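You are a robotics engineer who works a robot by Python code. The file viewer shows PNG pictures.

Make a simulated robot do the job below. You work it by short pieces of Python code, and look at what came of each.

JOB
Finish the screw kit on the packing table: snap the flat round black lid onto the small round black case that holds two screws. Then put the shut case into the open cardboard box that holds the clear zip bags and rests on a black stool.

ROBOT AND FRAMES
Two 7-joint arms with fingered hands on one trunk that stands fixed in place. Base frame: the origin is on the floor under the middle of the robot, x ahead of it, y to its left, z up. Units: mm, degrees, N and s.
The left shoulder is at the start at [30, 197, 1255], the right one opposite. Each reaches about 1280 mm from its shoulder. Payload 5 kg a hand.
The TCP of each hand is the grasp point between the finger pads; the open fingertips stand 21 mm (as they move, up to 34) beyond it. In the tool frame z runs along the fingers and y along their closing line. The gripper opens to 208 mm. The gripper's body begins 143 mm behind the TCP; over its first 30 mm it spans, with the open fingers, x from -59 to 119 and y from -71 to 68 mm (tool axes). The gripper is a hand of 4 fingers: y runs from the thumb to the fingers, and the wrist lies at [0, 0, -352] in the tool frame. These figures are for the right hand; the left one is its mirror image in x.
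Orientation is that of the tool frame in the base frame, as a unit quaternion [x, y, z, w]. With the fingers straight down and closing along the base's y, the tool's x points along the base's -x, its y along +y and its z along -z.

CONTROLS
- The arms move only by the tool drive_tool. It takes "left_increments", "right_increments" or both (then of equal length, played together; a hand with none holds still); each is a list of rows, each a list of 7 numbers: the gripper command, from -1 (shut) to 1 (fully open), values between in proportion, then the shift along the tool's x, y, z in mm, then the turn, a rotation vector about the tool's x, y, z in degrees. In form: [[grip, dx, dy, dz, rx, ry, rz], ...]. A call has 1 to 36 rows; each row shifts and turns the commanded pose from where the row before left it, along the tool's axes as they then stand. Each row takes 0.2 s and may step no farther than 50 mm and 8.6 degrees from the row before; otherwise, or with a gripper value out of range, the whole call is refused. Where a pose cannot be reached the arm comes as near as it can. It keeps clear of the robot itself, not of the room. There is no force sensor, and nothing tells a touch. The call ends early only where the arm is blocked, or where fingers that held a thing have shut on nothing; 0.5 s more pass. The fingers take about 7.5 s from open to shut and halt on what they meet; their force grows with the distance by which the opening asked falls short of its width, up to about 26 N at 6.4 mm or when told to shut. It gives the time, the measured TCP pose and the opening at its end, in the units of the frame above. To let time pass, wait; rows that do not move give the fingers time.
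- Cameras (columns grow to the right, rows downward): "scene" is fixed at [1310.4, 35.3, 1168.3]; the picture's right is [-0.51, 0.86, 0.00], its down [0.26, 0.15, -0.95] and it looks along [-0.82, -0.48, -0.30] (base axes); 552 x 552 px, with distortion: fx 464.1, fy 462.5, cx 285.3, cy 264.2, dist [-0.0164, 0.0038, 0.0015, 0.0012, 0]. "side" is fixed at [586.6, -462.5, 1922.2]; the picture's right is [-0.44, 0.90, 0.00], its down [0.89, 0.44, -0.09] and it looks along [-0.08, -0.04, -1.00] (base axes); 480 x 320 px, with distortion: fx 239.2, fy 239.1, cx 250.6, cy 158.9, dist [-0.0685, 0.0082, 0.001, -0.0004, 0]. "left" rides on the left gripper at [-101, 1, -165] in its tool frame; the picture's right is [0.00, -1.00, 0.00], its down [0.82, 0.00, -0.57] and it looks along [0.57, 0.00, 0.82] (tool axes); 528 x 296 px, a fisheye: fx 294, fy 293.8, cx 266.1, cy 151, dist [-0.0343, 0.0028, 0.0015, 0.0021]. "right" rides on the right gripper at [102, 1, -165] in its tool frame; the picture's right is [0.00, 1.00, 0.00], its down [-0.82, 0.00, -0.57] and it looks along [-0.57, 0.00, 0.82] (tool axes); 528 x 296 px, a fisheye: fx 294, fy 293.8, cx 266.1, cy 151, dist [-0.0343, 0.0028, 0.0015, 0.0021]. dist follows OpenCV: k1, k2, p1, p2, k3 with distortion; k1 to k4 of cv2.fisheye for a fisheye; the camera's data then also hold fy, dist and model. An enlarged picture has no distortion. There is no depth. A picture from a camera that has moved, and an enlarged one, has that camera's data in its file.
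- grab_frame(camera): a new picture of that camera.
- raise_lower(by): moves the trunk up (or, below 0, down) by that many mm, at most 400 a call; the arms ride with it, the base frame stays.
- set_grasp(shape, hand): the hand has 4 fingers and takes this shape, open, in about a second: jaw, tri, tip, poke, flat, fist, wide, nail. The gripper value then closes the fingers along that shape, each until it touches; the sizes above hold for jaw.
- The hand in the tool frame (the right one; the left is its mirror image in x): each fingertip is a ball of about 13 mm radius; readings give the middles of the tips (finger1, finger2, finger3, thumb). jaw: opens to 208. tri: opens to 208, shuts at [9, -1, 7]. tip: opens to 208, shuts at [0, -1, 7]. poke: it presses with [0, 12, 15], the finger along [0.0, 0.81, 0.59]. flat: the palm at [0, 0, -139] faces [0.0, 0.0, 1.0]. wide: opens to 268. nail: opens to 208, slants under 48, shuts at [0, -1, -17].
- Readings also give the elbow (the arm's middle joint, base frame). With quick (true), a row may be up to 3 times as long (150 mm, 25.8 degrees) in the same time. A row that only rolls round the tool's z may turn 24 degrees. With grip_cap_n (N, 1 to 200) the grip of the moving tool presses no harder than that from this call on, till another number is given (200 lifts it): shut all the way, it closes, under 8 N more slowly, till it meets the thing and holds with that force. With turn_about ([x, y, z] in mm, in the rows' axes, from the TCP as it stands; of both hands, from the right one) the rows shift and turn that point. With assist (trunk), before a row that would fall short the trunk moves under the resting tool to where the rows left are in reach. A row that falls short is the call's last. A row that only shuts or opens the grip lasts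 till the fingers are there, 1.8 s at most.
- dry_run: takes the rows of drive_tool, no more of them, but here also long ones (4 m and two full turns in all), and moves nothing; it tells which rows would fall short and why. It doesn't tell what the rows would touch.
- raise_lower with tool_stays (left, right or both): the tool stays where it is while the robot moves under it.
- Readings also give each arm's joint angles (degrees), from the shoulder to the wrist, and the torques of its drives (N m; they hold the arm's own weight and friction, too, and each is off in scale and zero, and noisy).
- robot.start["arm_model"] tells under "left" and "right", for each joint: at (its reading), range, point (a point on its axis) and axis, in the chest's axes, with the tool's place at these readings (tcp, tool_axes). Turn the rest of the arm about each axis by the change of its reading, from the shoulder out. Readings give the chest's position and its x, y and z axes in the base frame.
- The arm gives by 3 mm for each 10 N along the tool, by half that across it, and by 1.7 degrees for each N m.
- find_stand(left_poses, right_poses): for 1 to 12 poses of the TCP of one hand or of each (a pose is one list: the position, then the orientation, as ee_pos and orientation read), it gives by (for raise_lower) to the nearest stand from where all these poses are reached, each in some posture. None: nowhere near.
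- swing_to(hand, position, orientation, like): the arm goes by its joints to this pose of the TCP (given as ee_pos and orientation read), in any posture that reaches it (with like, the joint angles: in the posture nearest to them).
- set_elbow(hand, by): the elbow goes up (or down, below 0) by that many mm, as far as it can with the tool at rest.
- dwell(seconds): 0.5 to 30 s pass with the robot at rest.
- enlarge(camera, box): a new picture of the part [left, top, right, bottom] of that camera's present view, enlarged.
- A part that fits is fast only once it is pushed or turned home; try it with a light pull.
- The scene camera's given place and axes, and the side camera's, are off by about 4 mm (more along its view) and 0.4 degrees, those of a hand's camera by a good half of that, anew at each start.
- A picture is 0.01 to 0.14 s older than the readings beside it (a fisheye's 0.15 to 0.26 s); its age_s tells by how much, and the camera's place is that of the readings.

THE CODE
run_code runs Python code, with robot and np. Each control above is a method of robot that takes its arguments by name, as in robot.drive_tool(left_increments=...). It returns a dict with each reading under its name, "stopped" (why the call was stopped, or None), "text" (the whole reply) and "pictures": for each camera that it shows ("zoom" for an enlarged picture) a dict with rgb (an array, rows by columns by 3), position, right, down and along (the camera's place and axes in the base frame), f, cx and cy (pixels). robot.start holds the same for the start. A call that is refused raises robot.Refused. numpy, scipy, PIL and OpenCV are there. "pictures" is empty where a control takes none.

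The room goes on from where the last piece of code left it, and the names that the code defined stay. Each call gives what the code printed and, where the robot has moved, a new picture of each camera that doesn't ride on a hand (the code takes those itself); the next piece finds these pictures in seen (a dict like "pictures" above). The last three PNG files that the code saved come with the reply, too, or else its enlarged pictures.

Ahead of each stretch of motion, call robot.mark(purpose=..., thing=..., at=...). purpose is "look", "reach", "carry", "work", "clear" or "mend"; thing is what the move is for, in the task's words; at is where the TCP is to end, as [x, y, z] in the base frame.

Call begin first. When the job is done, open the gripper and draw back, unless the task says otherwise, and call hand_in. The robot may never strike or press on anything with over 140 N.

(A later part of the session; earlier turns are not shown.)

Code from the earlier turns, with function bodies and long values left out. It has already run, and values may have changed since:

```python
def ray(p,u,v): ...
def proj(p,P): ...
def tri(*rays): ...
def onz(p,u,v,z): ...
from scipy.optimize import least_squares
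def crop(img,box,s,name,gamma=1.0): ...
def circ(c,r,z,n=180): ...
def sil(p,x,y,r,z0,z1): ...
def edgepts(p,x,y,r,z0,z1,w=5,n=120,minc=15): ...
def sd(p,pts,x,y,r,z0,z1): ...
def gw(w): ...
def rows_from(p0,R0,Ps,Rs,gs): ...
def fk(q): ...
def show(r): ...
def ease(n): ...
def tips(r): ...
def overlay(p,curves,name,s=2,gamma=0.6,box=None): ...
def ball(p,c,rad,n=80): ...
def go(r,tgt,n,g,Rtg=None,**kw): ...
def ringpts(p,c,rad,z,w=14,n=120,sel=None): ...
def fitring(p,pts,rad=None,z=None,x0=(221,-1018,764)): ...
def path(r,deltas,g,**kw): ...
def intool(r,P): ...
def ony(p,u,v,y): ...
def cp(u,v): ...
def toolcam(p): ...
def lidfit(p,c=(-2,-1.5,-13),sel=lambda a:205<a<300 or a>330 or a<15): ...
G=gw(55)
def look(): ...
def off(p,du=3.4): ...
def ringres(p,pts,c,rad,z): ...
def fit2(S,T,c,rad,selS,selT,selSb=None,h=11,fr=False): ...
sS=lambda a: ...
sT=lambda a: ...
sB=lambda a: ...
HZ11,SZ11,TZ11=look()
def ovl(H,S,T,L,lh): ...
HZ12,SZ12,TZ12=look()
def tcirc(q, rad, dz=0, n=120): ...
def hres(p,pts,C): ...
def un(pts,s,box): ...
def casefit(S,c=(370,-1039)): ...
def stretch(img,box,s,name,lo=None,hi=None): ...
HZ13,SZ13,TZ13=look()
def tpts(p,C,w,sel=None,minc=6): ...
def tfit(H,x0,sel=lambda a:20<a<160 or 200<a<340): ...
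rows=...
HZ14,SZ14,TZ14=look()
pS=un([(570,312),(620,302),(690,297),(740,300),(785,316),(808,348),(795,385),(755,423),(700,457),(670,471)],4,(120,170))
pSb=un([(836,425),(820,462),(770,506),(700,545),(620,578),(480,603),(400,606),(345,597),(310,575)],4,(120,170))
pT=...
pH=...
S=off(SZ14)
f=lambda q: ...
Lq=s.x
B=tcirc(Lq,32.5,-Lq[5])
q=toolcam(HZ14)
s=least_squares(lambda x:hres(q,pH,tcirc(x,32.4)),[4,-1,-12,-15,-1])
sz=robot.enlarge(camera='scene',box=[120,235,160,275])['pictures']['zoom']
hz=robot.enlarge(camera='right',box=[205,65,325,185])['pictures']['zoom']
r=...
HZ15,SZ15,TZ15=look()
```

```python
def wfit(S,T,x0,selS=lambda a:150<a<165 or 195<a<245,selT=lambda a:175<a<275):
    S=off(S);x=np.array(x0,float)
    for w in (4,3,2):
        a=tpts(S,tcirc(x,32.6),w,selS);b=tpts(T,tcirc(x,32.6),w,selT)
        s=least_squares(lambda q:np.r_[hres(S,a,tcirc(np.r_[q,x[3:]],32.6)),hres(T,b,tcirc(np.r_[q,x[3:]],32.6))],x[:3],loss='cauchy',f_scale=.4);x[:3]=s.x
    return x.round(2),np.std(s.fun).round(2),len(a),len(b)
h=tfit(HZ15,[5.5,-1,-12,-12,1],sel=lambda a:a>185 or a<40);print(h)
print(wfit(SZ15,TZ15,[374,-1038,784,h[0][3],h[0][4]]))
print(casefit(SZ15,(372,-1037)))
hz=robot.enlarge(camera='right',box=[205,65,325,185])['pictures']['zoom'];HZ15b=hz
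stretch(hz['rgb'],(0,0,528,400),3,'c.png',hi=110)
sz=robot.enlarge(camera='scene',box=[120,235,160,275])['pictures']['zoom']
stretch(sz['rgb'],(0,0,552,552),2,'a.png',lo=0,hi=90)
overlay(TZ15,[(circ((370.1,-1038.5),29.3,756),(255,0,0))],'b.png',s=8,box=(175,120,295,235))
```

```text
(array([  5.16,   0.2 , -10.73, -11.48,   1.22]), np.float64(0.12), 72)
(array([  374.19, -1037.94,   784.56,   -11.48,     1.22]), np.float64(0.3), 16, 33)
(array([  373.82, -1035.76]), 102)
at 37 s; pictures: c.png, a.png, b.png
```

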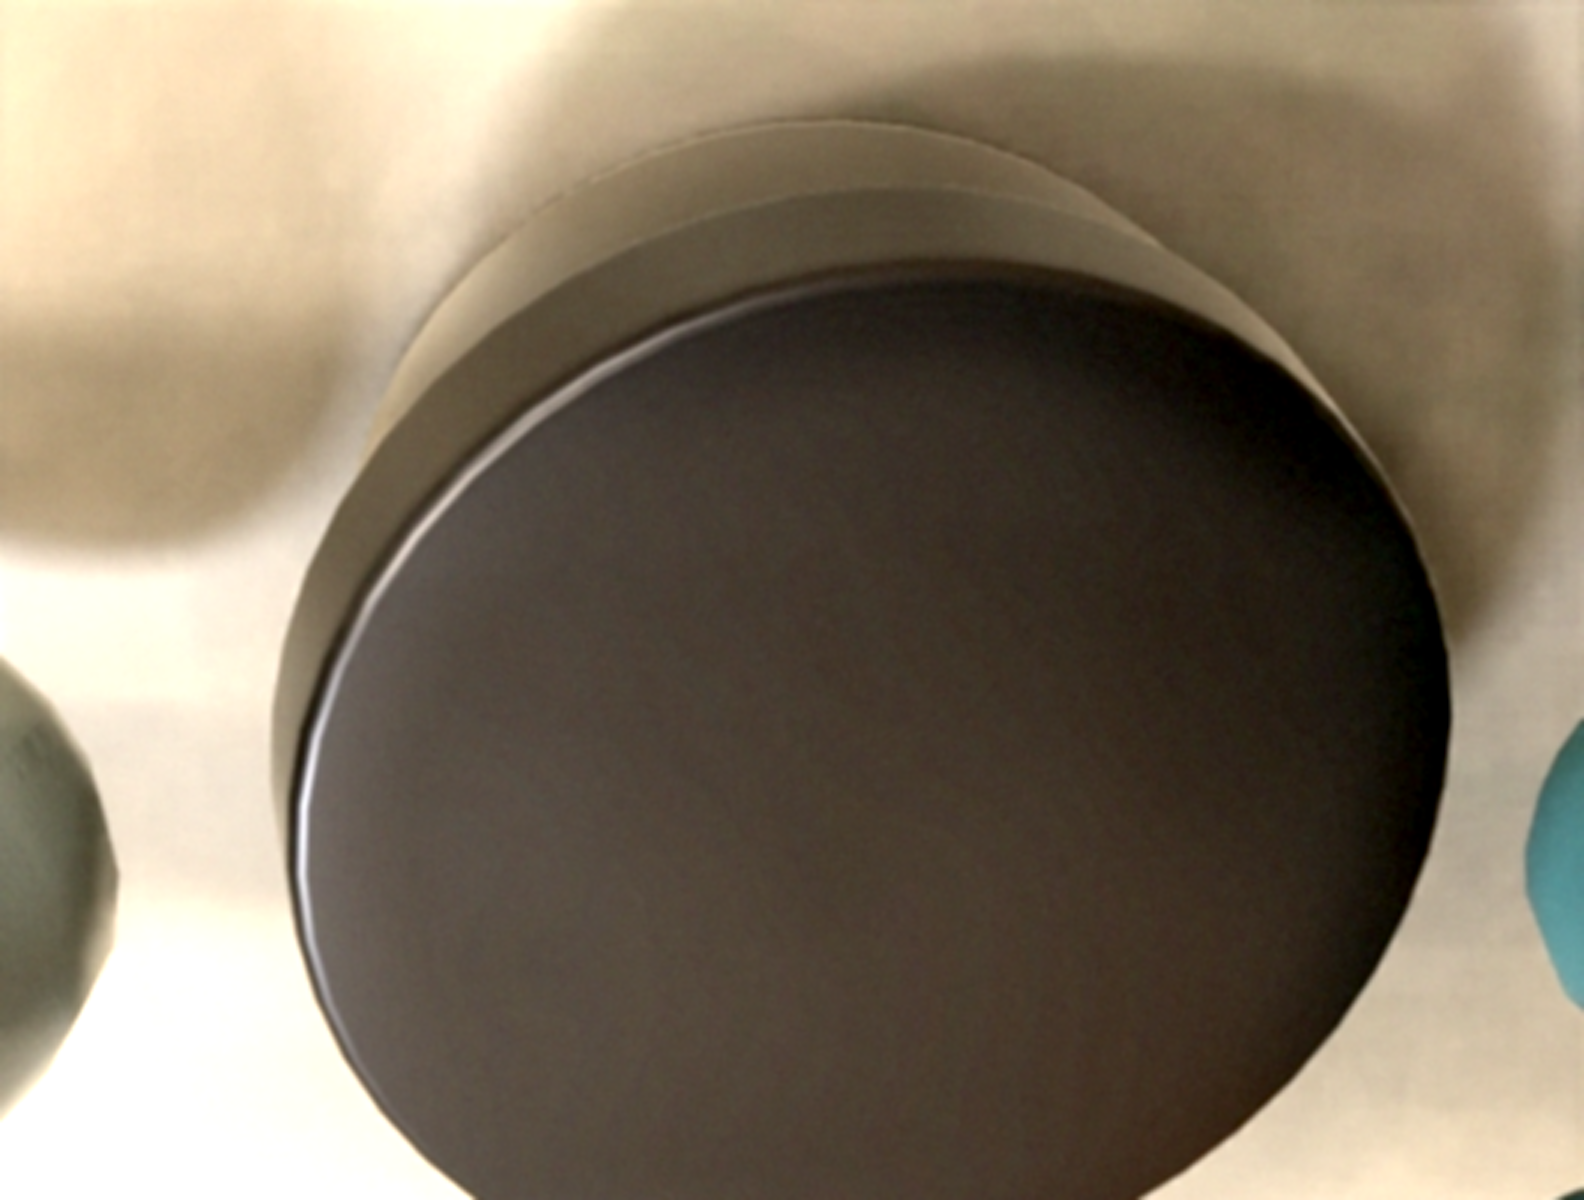

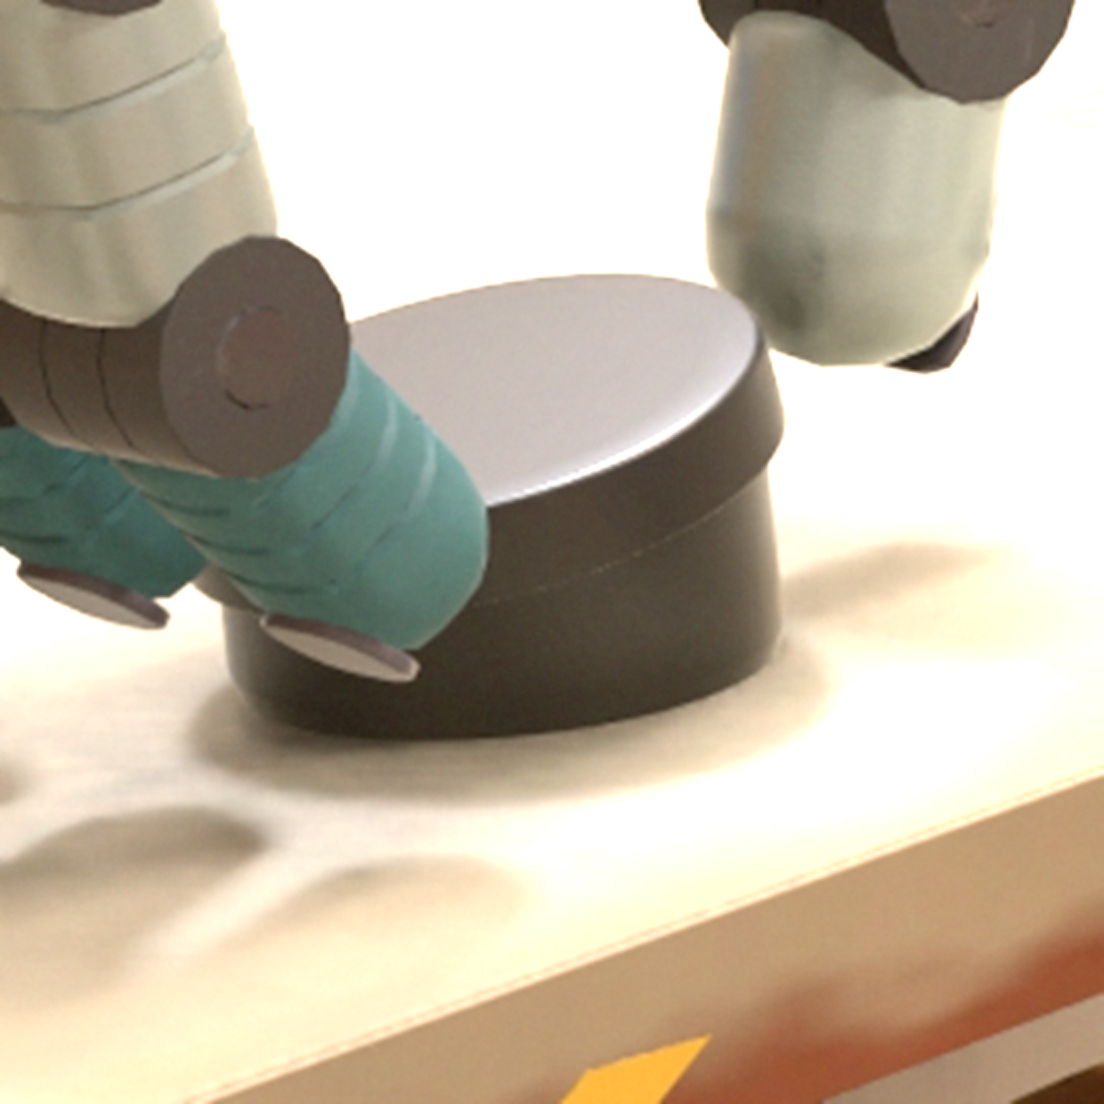

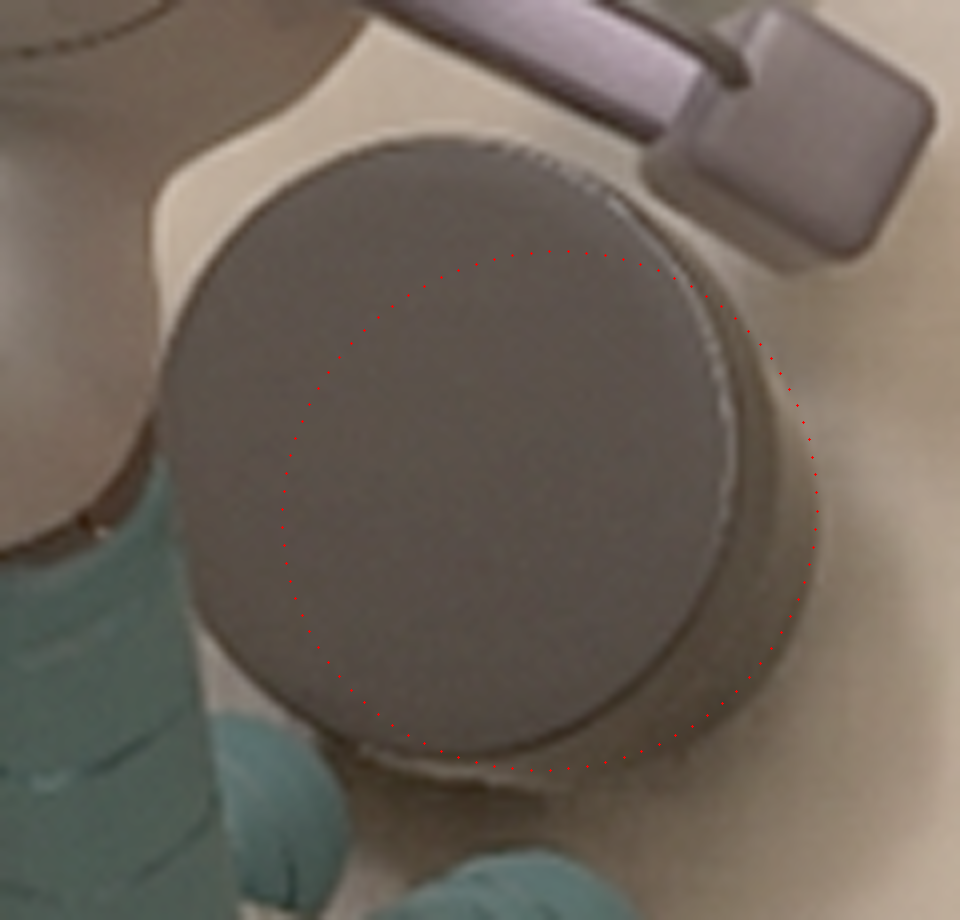

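```python
robot.mark(purpose='work',thing='flat round black lid',at=[371.8,-1038.8,803])
GP=gw(15)
zs=[3,11,19,23,24,24,24,24,24,24,24,24,23.5,22.5,20.5,18.5,16.5,14.5,12.7,11.5]
xs=np.r_[0,0,ease(8),np.ones(10)]
r=path(r,[np.array([2.9*a,0.5*a,z]) for a,z in zip(xs,zs)],[gw(78)]*2+[GP]*18);show(r);r16=r
HZ16,SZ16,TZ16=look()
```

```text
stopped None t 41.6
right_ee_pos [371.2, -1040.0, 807.6]
right_orientation [0.705, 0.709, -0.003, 0.0]
right_width 16.0
right_fingertips [[37.4, 20.2, 8.2], [-0.2, 20.8, 8.1], [-36.7, 20.4, 7.4], [0.2, -21.5, 4.9]]
right_joint angles [52.3, 60.7, -55.3, 34.3, 42.8, 77.1, -80.3]
right_joint torques [-8.64, -61.09, -6.51, -12.61, 0.81, 0.19, 0.03]
right_elbow [266.3, -610.3, 1231.4]
chest position [3.2, -3.5, 1151.7]
tips base [[391.2, -1002.5, 799.2], [392.0, -1040.1, 799.4], [391.8, -1076.6, 800.3], [349.7, -1039.9, 802.8]]
rot err (base) [-0.24  0.24  0.32]
at 42 s; pictures: scene, side, a.png, b.png, c.png
```

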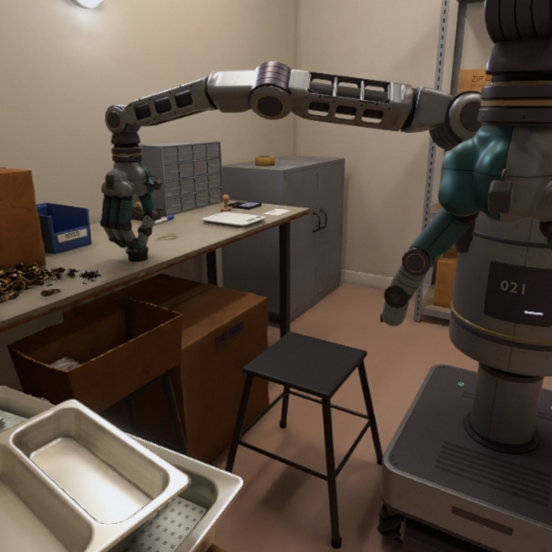

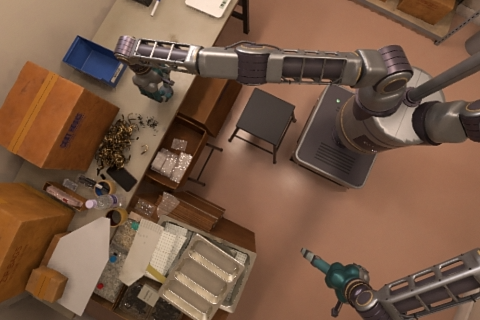

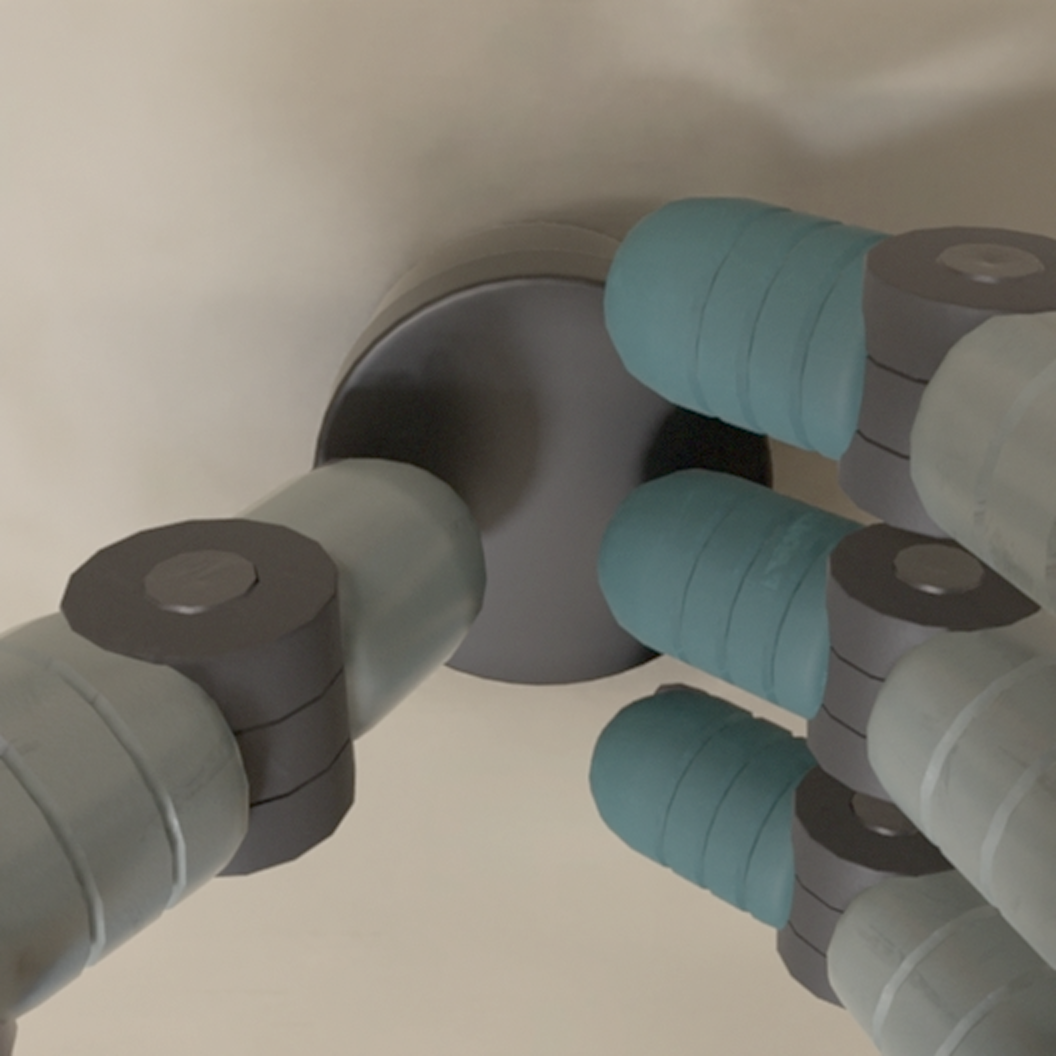

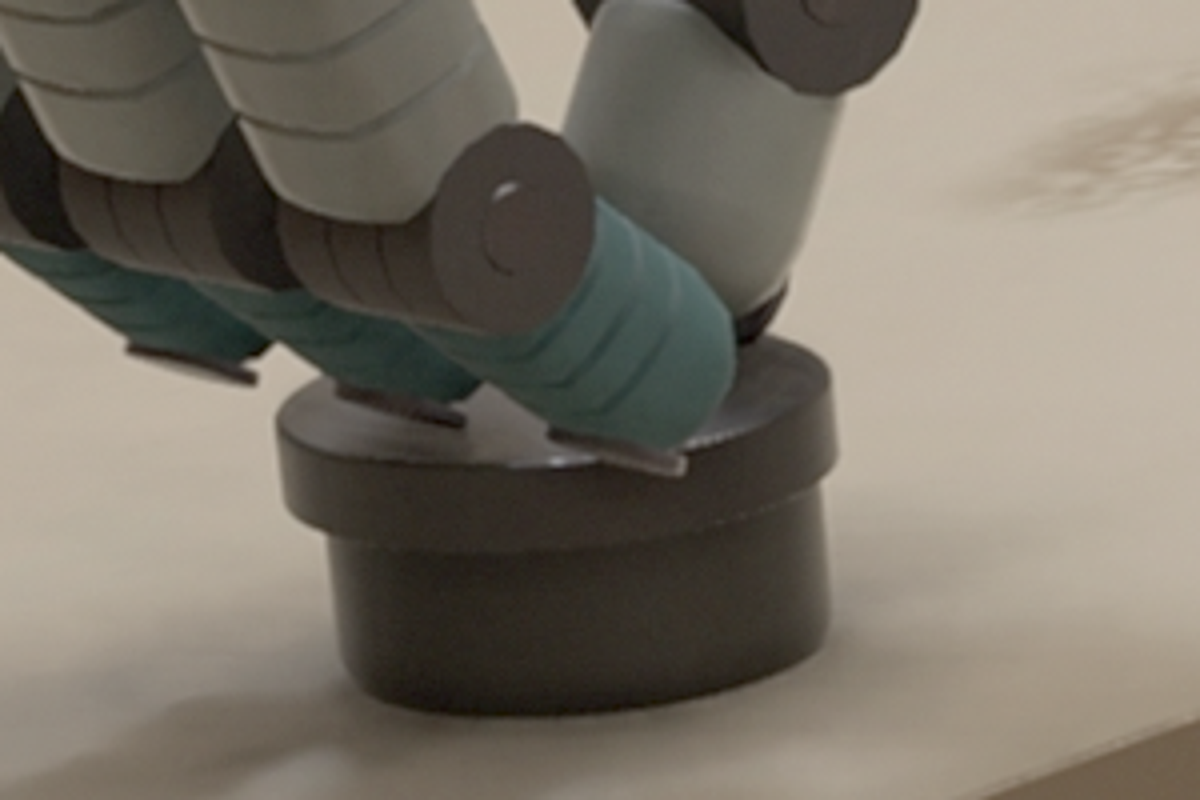

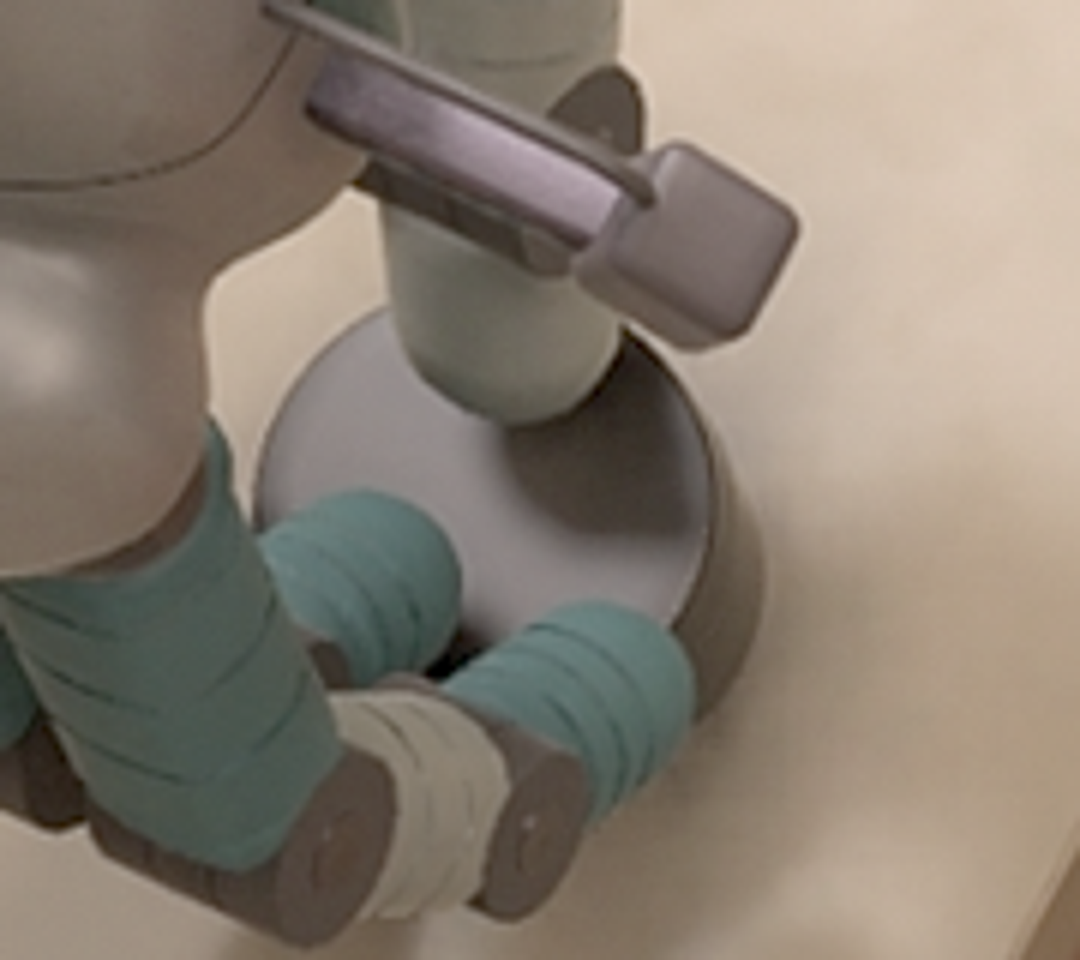

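```python
def sfit(S,T,x0,selT=lambda a:225<a<285):
    S=off(S);x=np.array(x0,float)
    for w in (5,3,2):
        a=tpts(S,tcirc(x,32.6),w,lambda a:140<a<175 or 292<a<318)
        e=tpts(S,tcirc(x,32.6,-10.7),w,lambda a:125<a<140 or 318<a<345)
        b=tpts(T,tcirc(x,32.6),w,selT)
        s=least_squares(lambda q:np.r_[hres(S,a,tcirc(q,32.6)),hres(S,e,tcirc(q,32.6,-10.7)),hres(T,b,tcirc(q,32.6)) if len(b) else []],x,loss='soft_l1',f_scale=.3);x=s.x
    return x.round(2),np.std(s.fun).round(2),len(a),len(e),len(b)
L=sfit(SZ16,TZ16,[372.3,-1037.7,785.5,-1,0]);print(L)
print(tfit(HZ16,[1.8,0,-25,-1,0],sel=lambda a:75<a<165 or 250<a<295))
print(casefit(SZ16,(372,-1037)))
if abs(L[0][3])<4 and abs(L[0][4])<4 and np.hypot(L[0][0]-372.1,L[0][1]+1037.6)<2:
    robot.mark(purpose='work',thing='flat round black lid',at=[371.8,-1038.8,794])
    r=path(r,[np.array([0,0,-z]) for z in (1,2.5,4,5.5,7,8.3,9,9)],GP);show(r);r17=r
    HZ17,SZ17,TZ17=look()
```

```text
(array([ 3.73540e+02, -1.03758e+03,  7.86810e+02, -1.07000e+00,
       -1.00000e+00]), np.float64(0.32), 20, 13, 18)
(array([ -0.5 ,  -5.14, -34.04,   7.97,  -3.31]), np.float64(1.09), 39)
(array([  374.26, -1035.41]), 105)
stopped None t 43.3
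right_ee_pos [370.3, -1041.1, 805.6]
right_orientation [0.705, 0.709, -0.005, -0.004]
right_width 16.5
right_fingertips [[36.9, 18.6, 8.1], [0.1, 17.9, 8.1], [-37.3, 18.5, 7.8], [-0.2, -20.1, 3.7]]
right_joint angles [53.1, 61.5, -55.2, 32.3, 42.5, 78.1, -79.5]
right_joint torques [-9.71, -49.11, -2.87, -10.16, 1.91, -0.22, 0.14]
right_elbow [260.5, -613.6, 1225.1]
chest position [3.2, -1.8, 1152.4]
tips base [[388.6, -1004.1, 797.2], [388.1, -1040.9, 797.3], [388.9, -1078.3, 797.6], [350.2, -1041.4, 802.2]]
rot err (base) [-0.08  0.73  0.32]
at 43 s; pictures: scene, side, a.png, b.png, c.png
```

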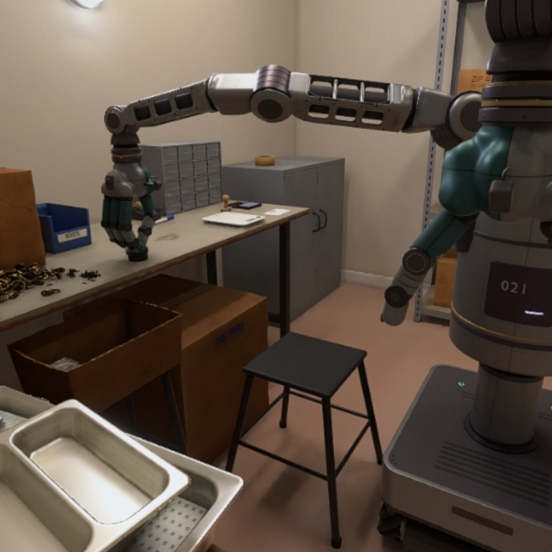

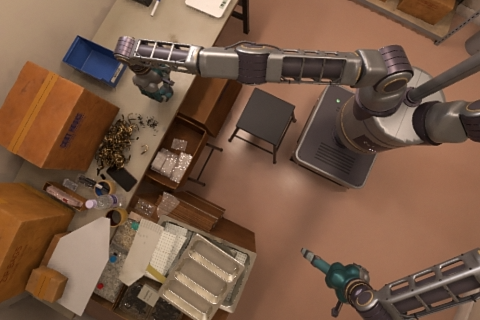

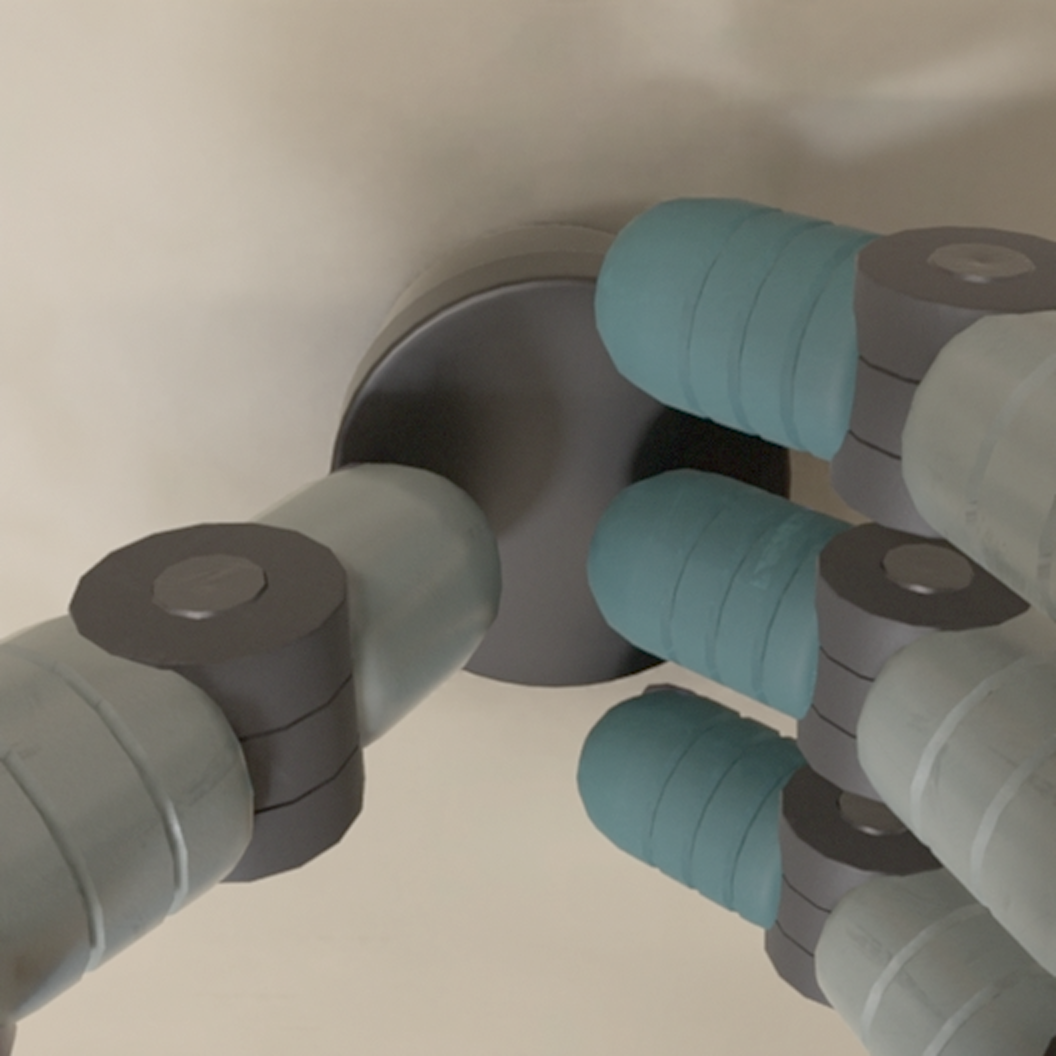

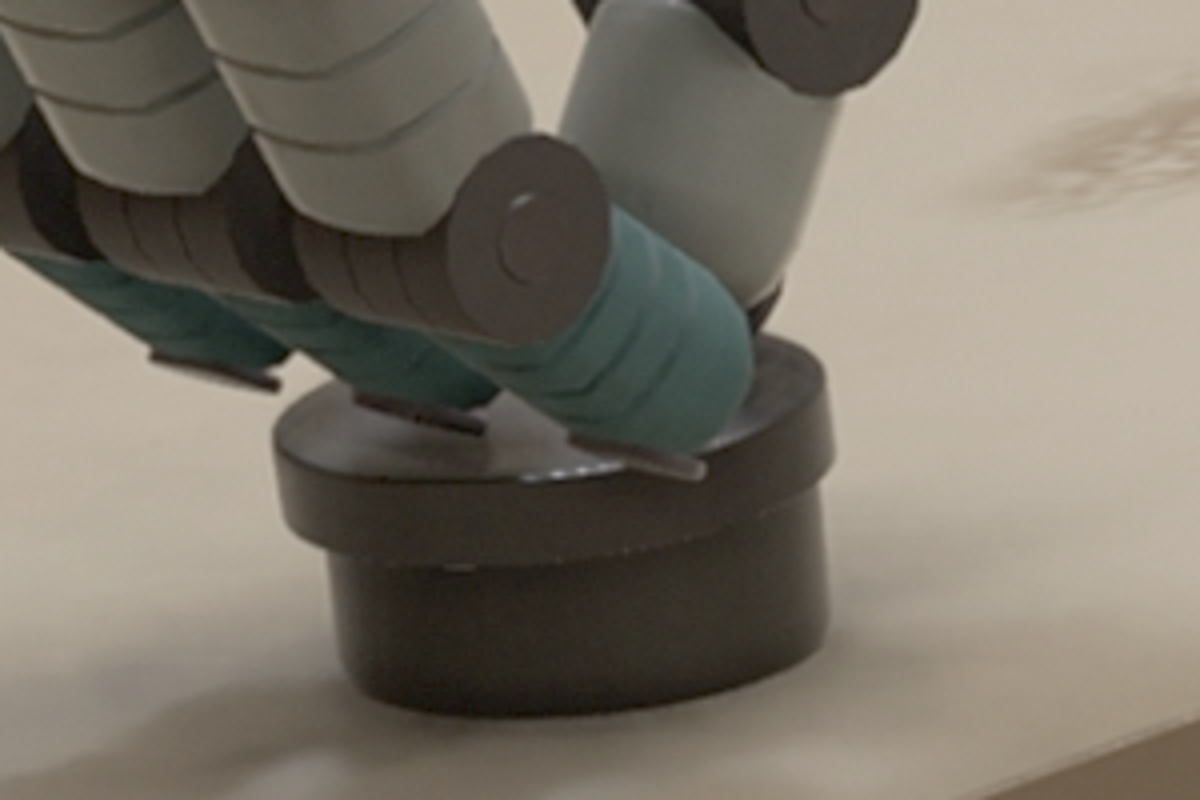

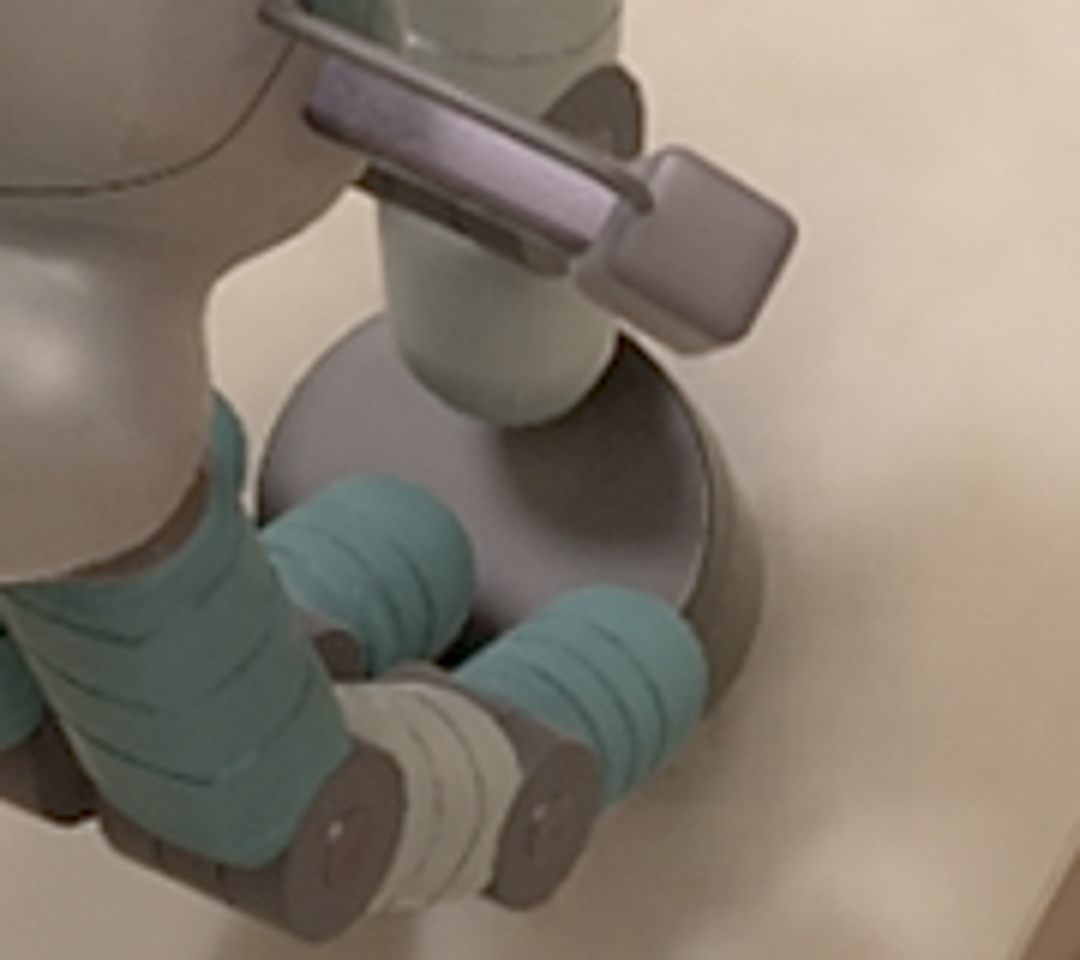

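```python
print(sfit(SZ17,TZ17,[373.8,-1037.7,785.5,-3,0]),casefit(SZ17,(373,-1036)))
robot.mark(purpose='work',thing='flat round black lid',at=[367.5,-1038.8,802.5])
r=path(r,[np.array([x,0,z]) for x,z in ((-.3,2.5),(-.8,5.5),(-1.4,7.8),(-2,8.5),(-2.6,8.5),(-3.2,8.5),(-3.8,8.5),(-4.3,8.5))],GP);show(r);r18=r
HZ18,SZ18,TZ18=look()
print(casefit(SZ18,(372,-1036)))
```

```text
(array([ 3.74510e+02, -1.03745e+03,  7.86120e+02, -3.40000e+00,
       -8.90000e-01]), np.float64(0.33), 20, 13, 18) (array([  374.52, -1035.33]), 106)
stopped None t 45.4
right_ee_pos [368.1, -1039.1, 806.3]
right_orientation [0.706, 0.709, -0.001, 0.0]
right_width 14.8
right_fingertips [[36.9, 18.6, 8.1], [0.1, 17.9, 8.1], [-36.6, 18.6, 8.1], [-0.3, -18.8, 3.4]]
right_joint angles [52.5, 60.3, -54.8, 35.0, 42.6, 76.8, -80.8]
right_joint torques [-7.24, -63.18, -7.49, -12.09, -0.05, 0.41, 0.0]
right_elbow [263.2, -612.2, 1234.1]
chest position [3.9, -2.8, 1151.1]
tips base [[386.5, -1002.1, 798.1], [386.0, -1038.9, 798.2], [386.8, -1075.6, 798.2], [349.3, -1039.5, 802.9]]
rot err (base) [-0.08  0.08  0.24]
(array([  374.49, -1035.2 ]), 105)
at 45 s; pictures: scene, side, a.png, b.png, c.png
```

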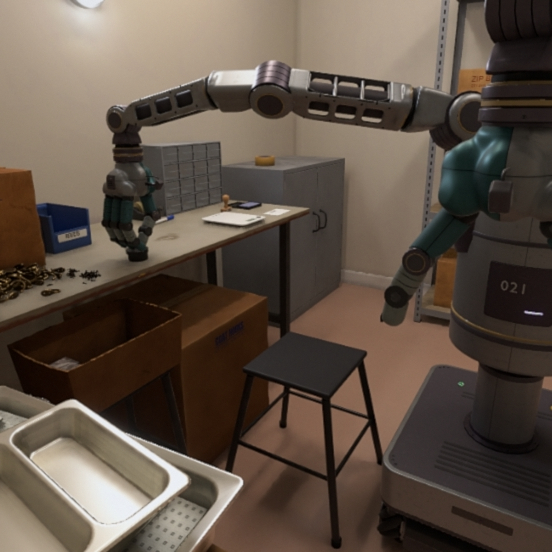

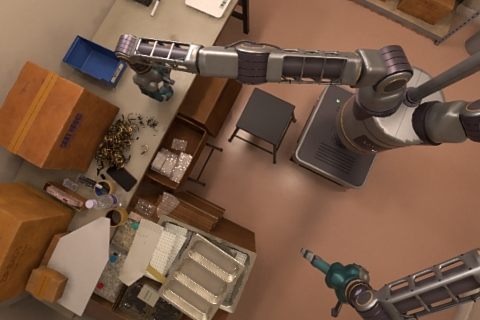

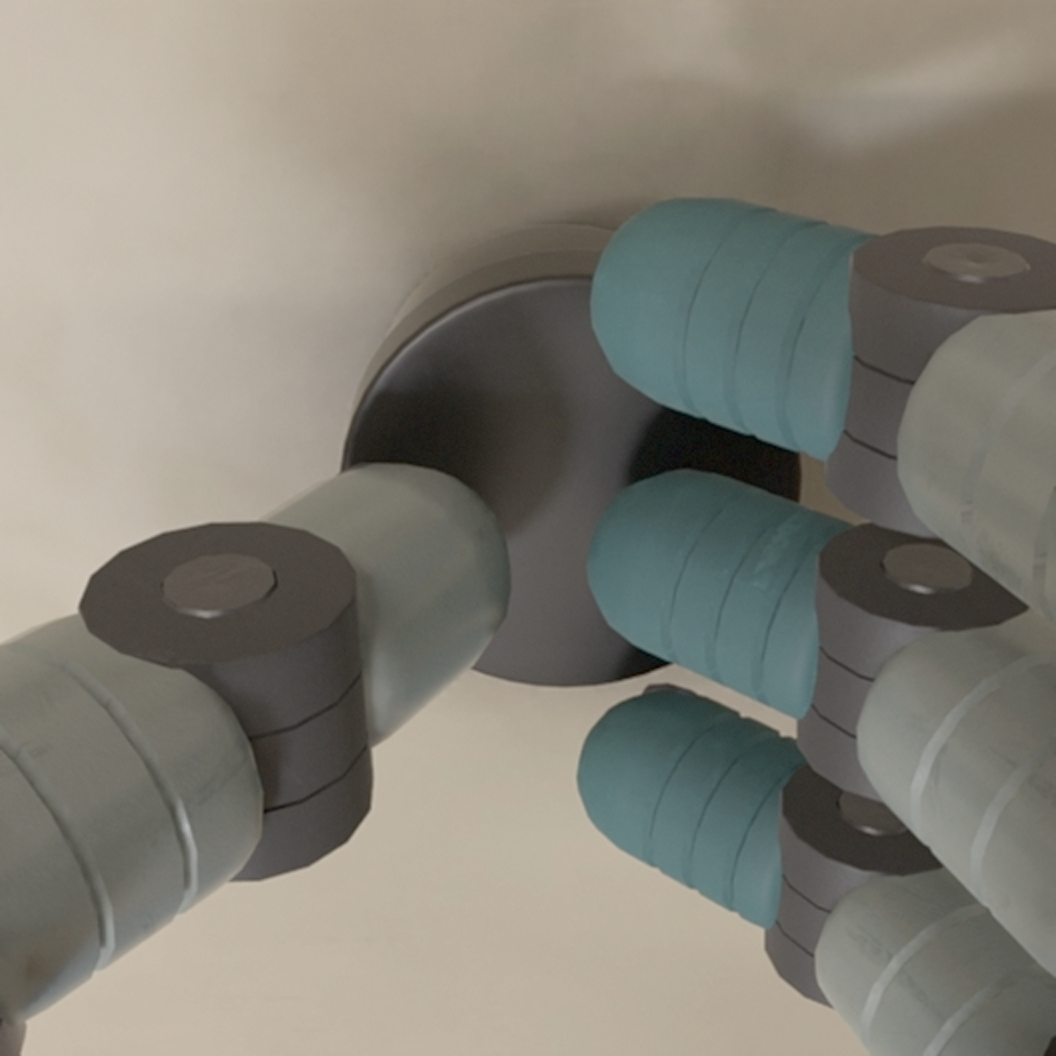

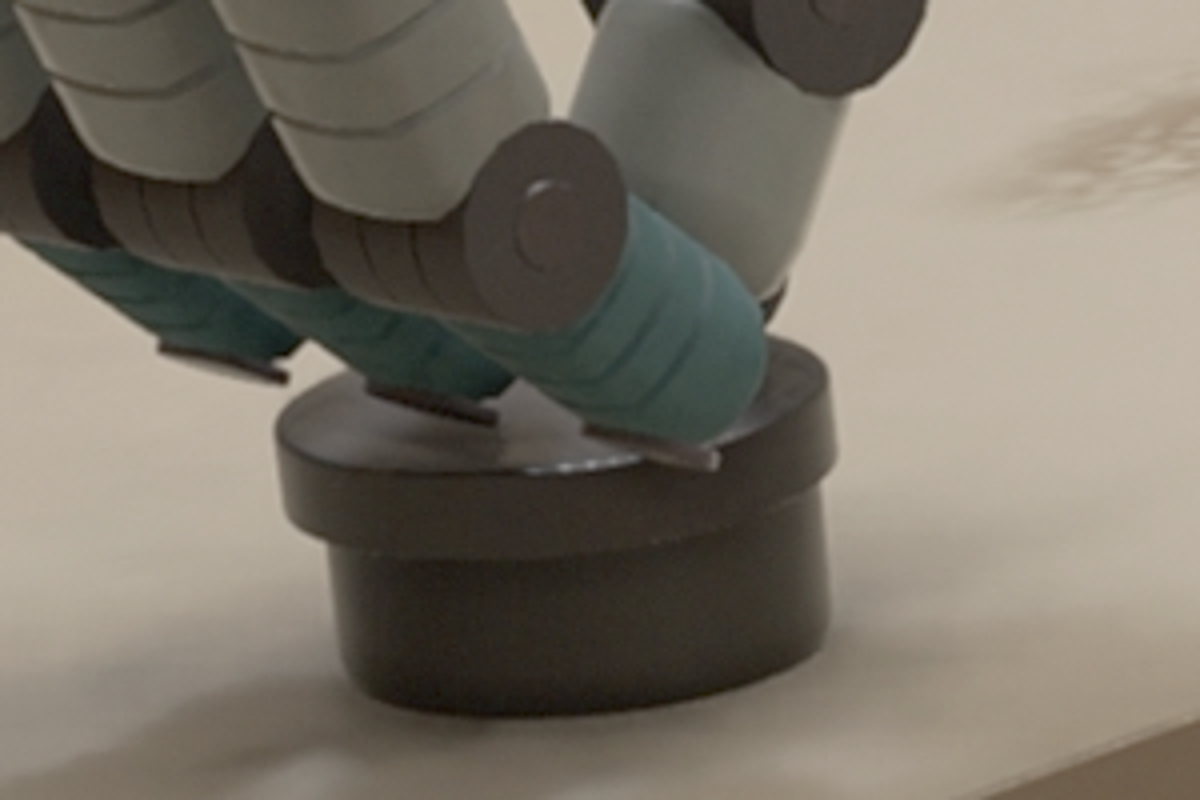

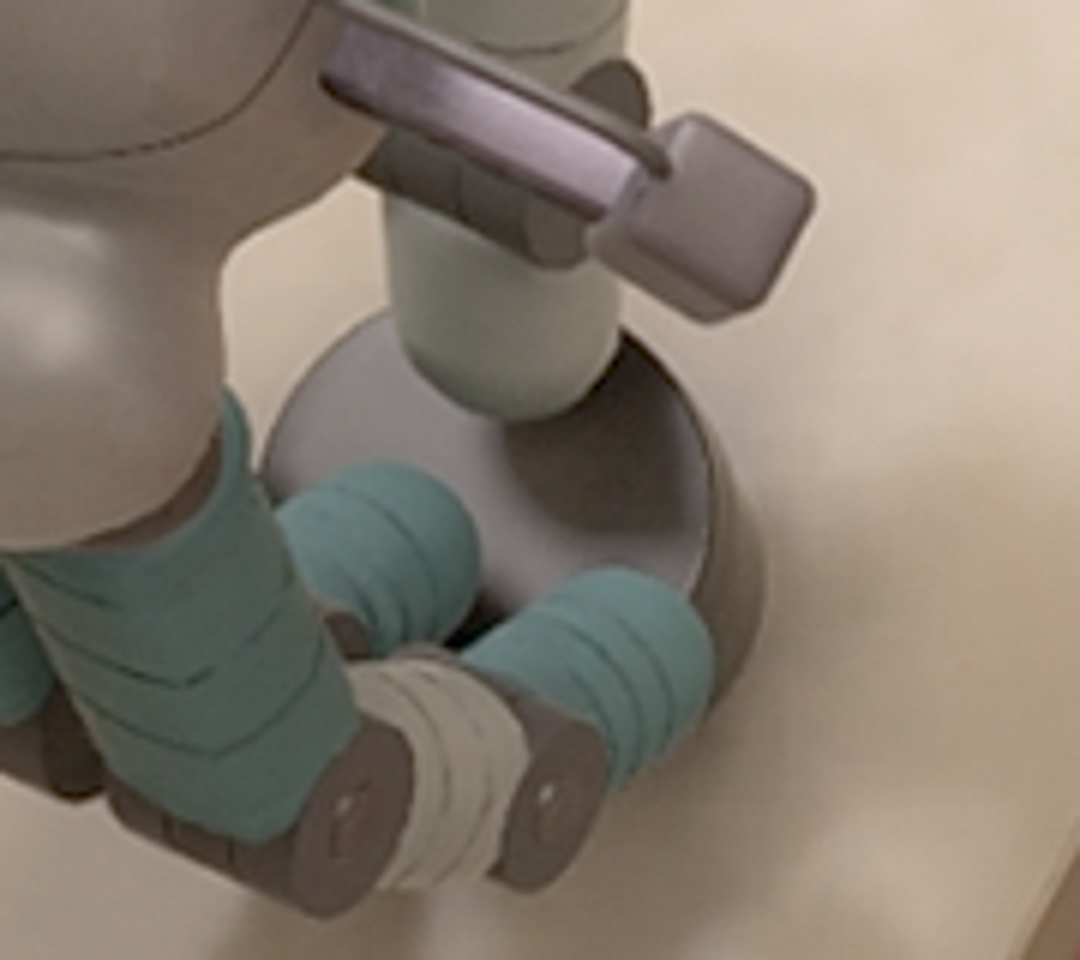

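```python
print(sfit(SZ18,TZ18,[373.8,-1037.7,786.3,-2,0]))
robot.mark(purpose='work',thing='flat round black lid',at=[362.5,-1037.8,802.5])
r=path(r,[np.array([-5*a,1.0*a,0]) for a in np.arange(1,7)/6],GP);show(r);r19=r
HZ19,SZ19,TZ19=look()
print(casefit(SZ19,(372,-1036)))
print(sfit(SZ19,TZ19,[373,-1037.7,786.3,-2,0]))
```

```text
(array([ 3.74100e+02, -1.03735e+03,  7.86450e+02, -2.31000e+00,
       -8.50000e-01]), np.float64(0.32), 20, 13, 18)
stopped None t 47.0
right_ee_pos [363.8, -1038.4, 807.2]
right_orientation [0.706, 0.709, 0.001, 0.0]
right_width 14.5
right_fingertips [[36.9, 18.6, 8.1], [0.4, 19.8, 8.1], [-36.6, 18.6, 8.1], [-0.3, -18.8, 3.4]]
right_joint angles [51.6, 60.4, -57.3, 36.7, 44.9, 76.6, -82.2]
right_joint torques [-6.54, -61.97, -9.06, -11.9, -0.27, 0.23, 0.03]
right_elbow [267.5, -609.7, 1236.9]
chest position [3.5, -4.6, 1154.1]
tips base [[382.3, -1001.4, 799.2], [383.6, -1037.9, 799.1], [382.6, -1074.9, 799.1], [345.0, -1038.8, 803.8]]
rot err (base) [ 0.08 -0.08  0.24]
(array([  371.2 , -1033.65]), 84)
(array([ 3.70300e+02, -1.03556e+03,  7.86610e+02, -1.90000e+00,
       -8.90000e-01]), np.float64(0.33), 20, 13, 18)
at 47 s; pictures: scene, side, a.png, b.png, c.png
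```

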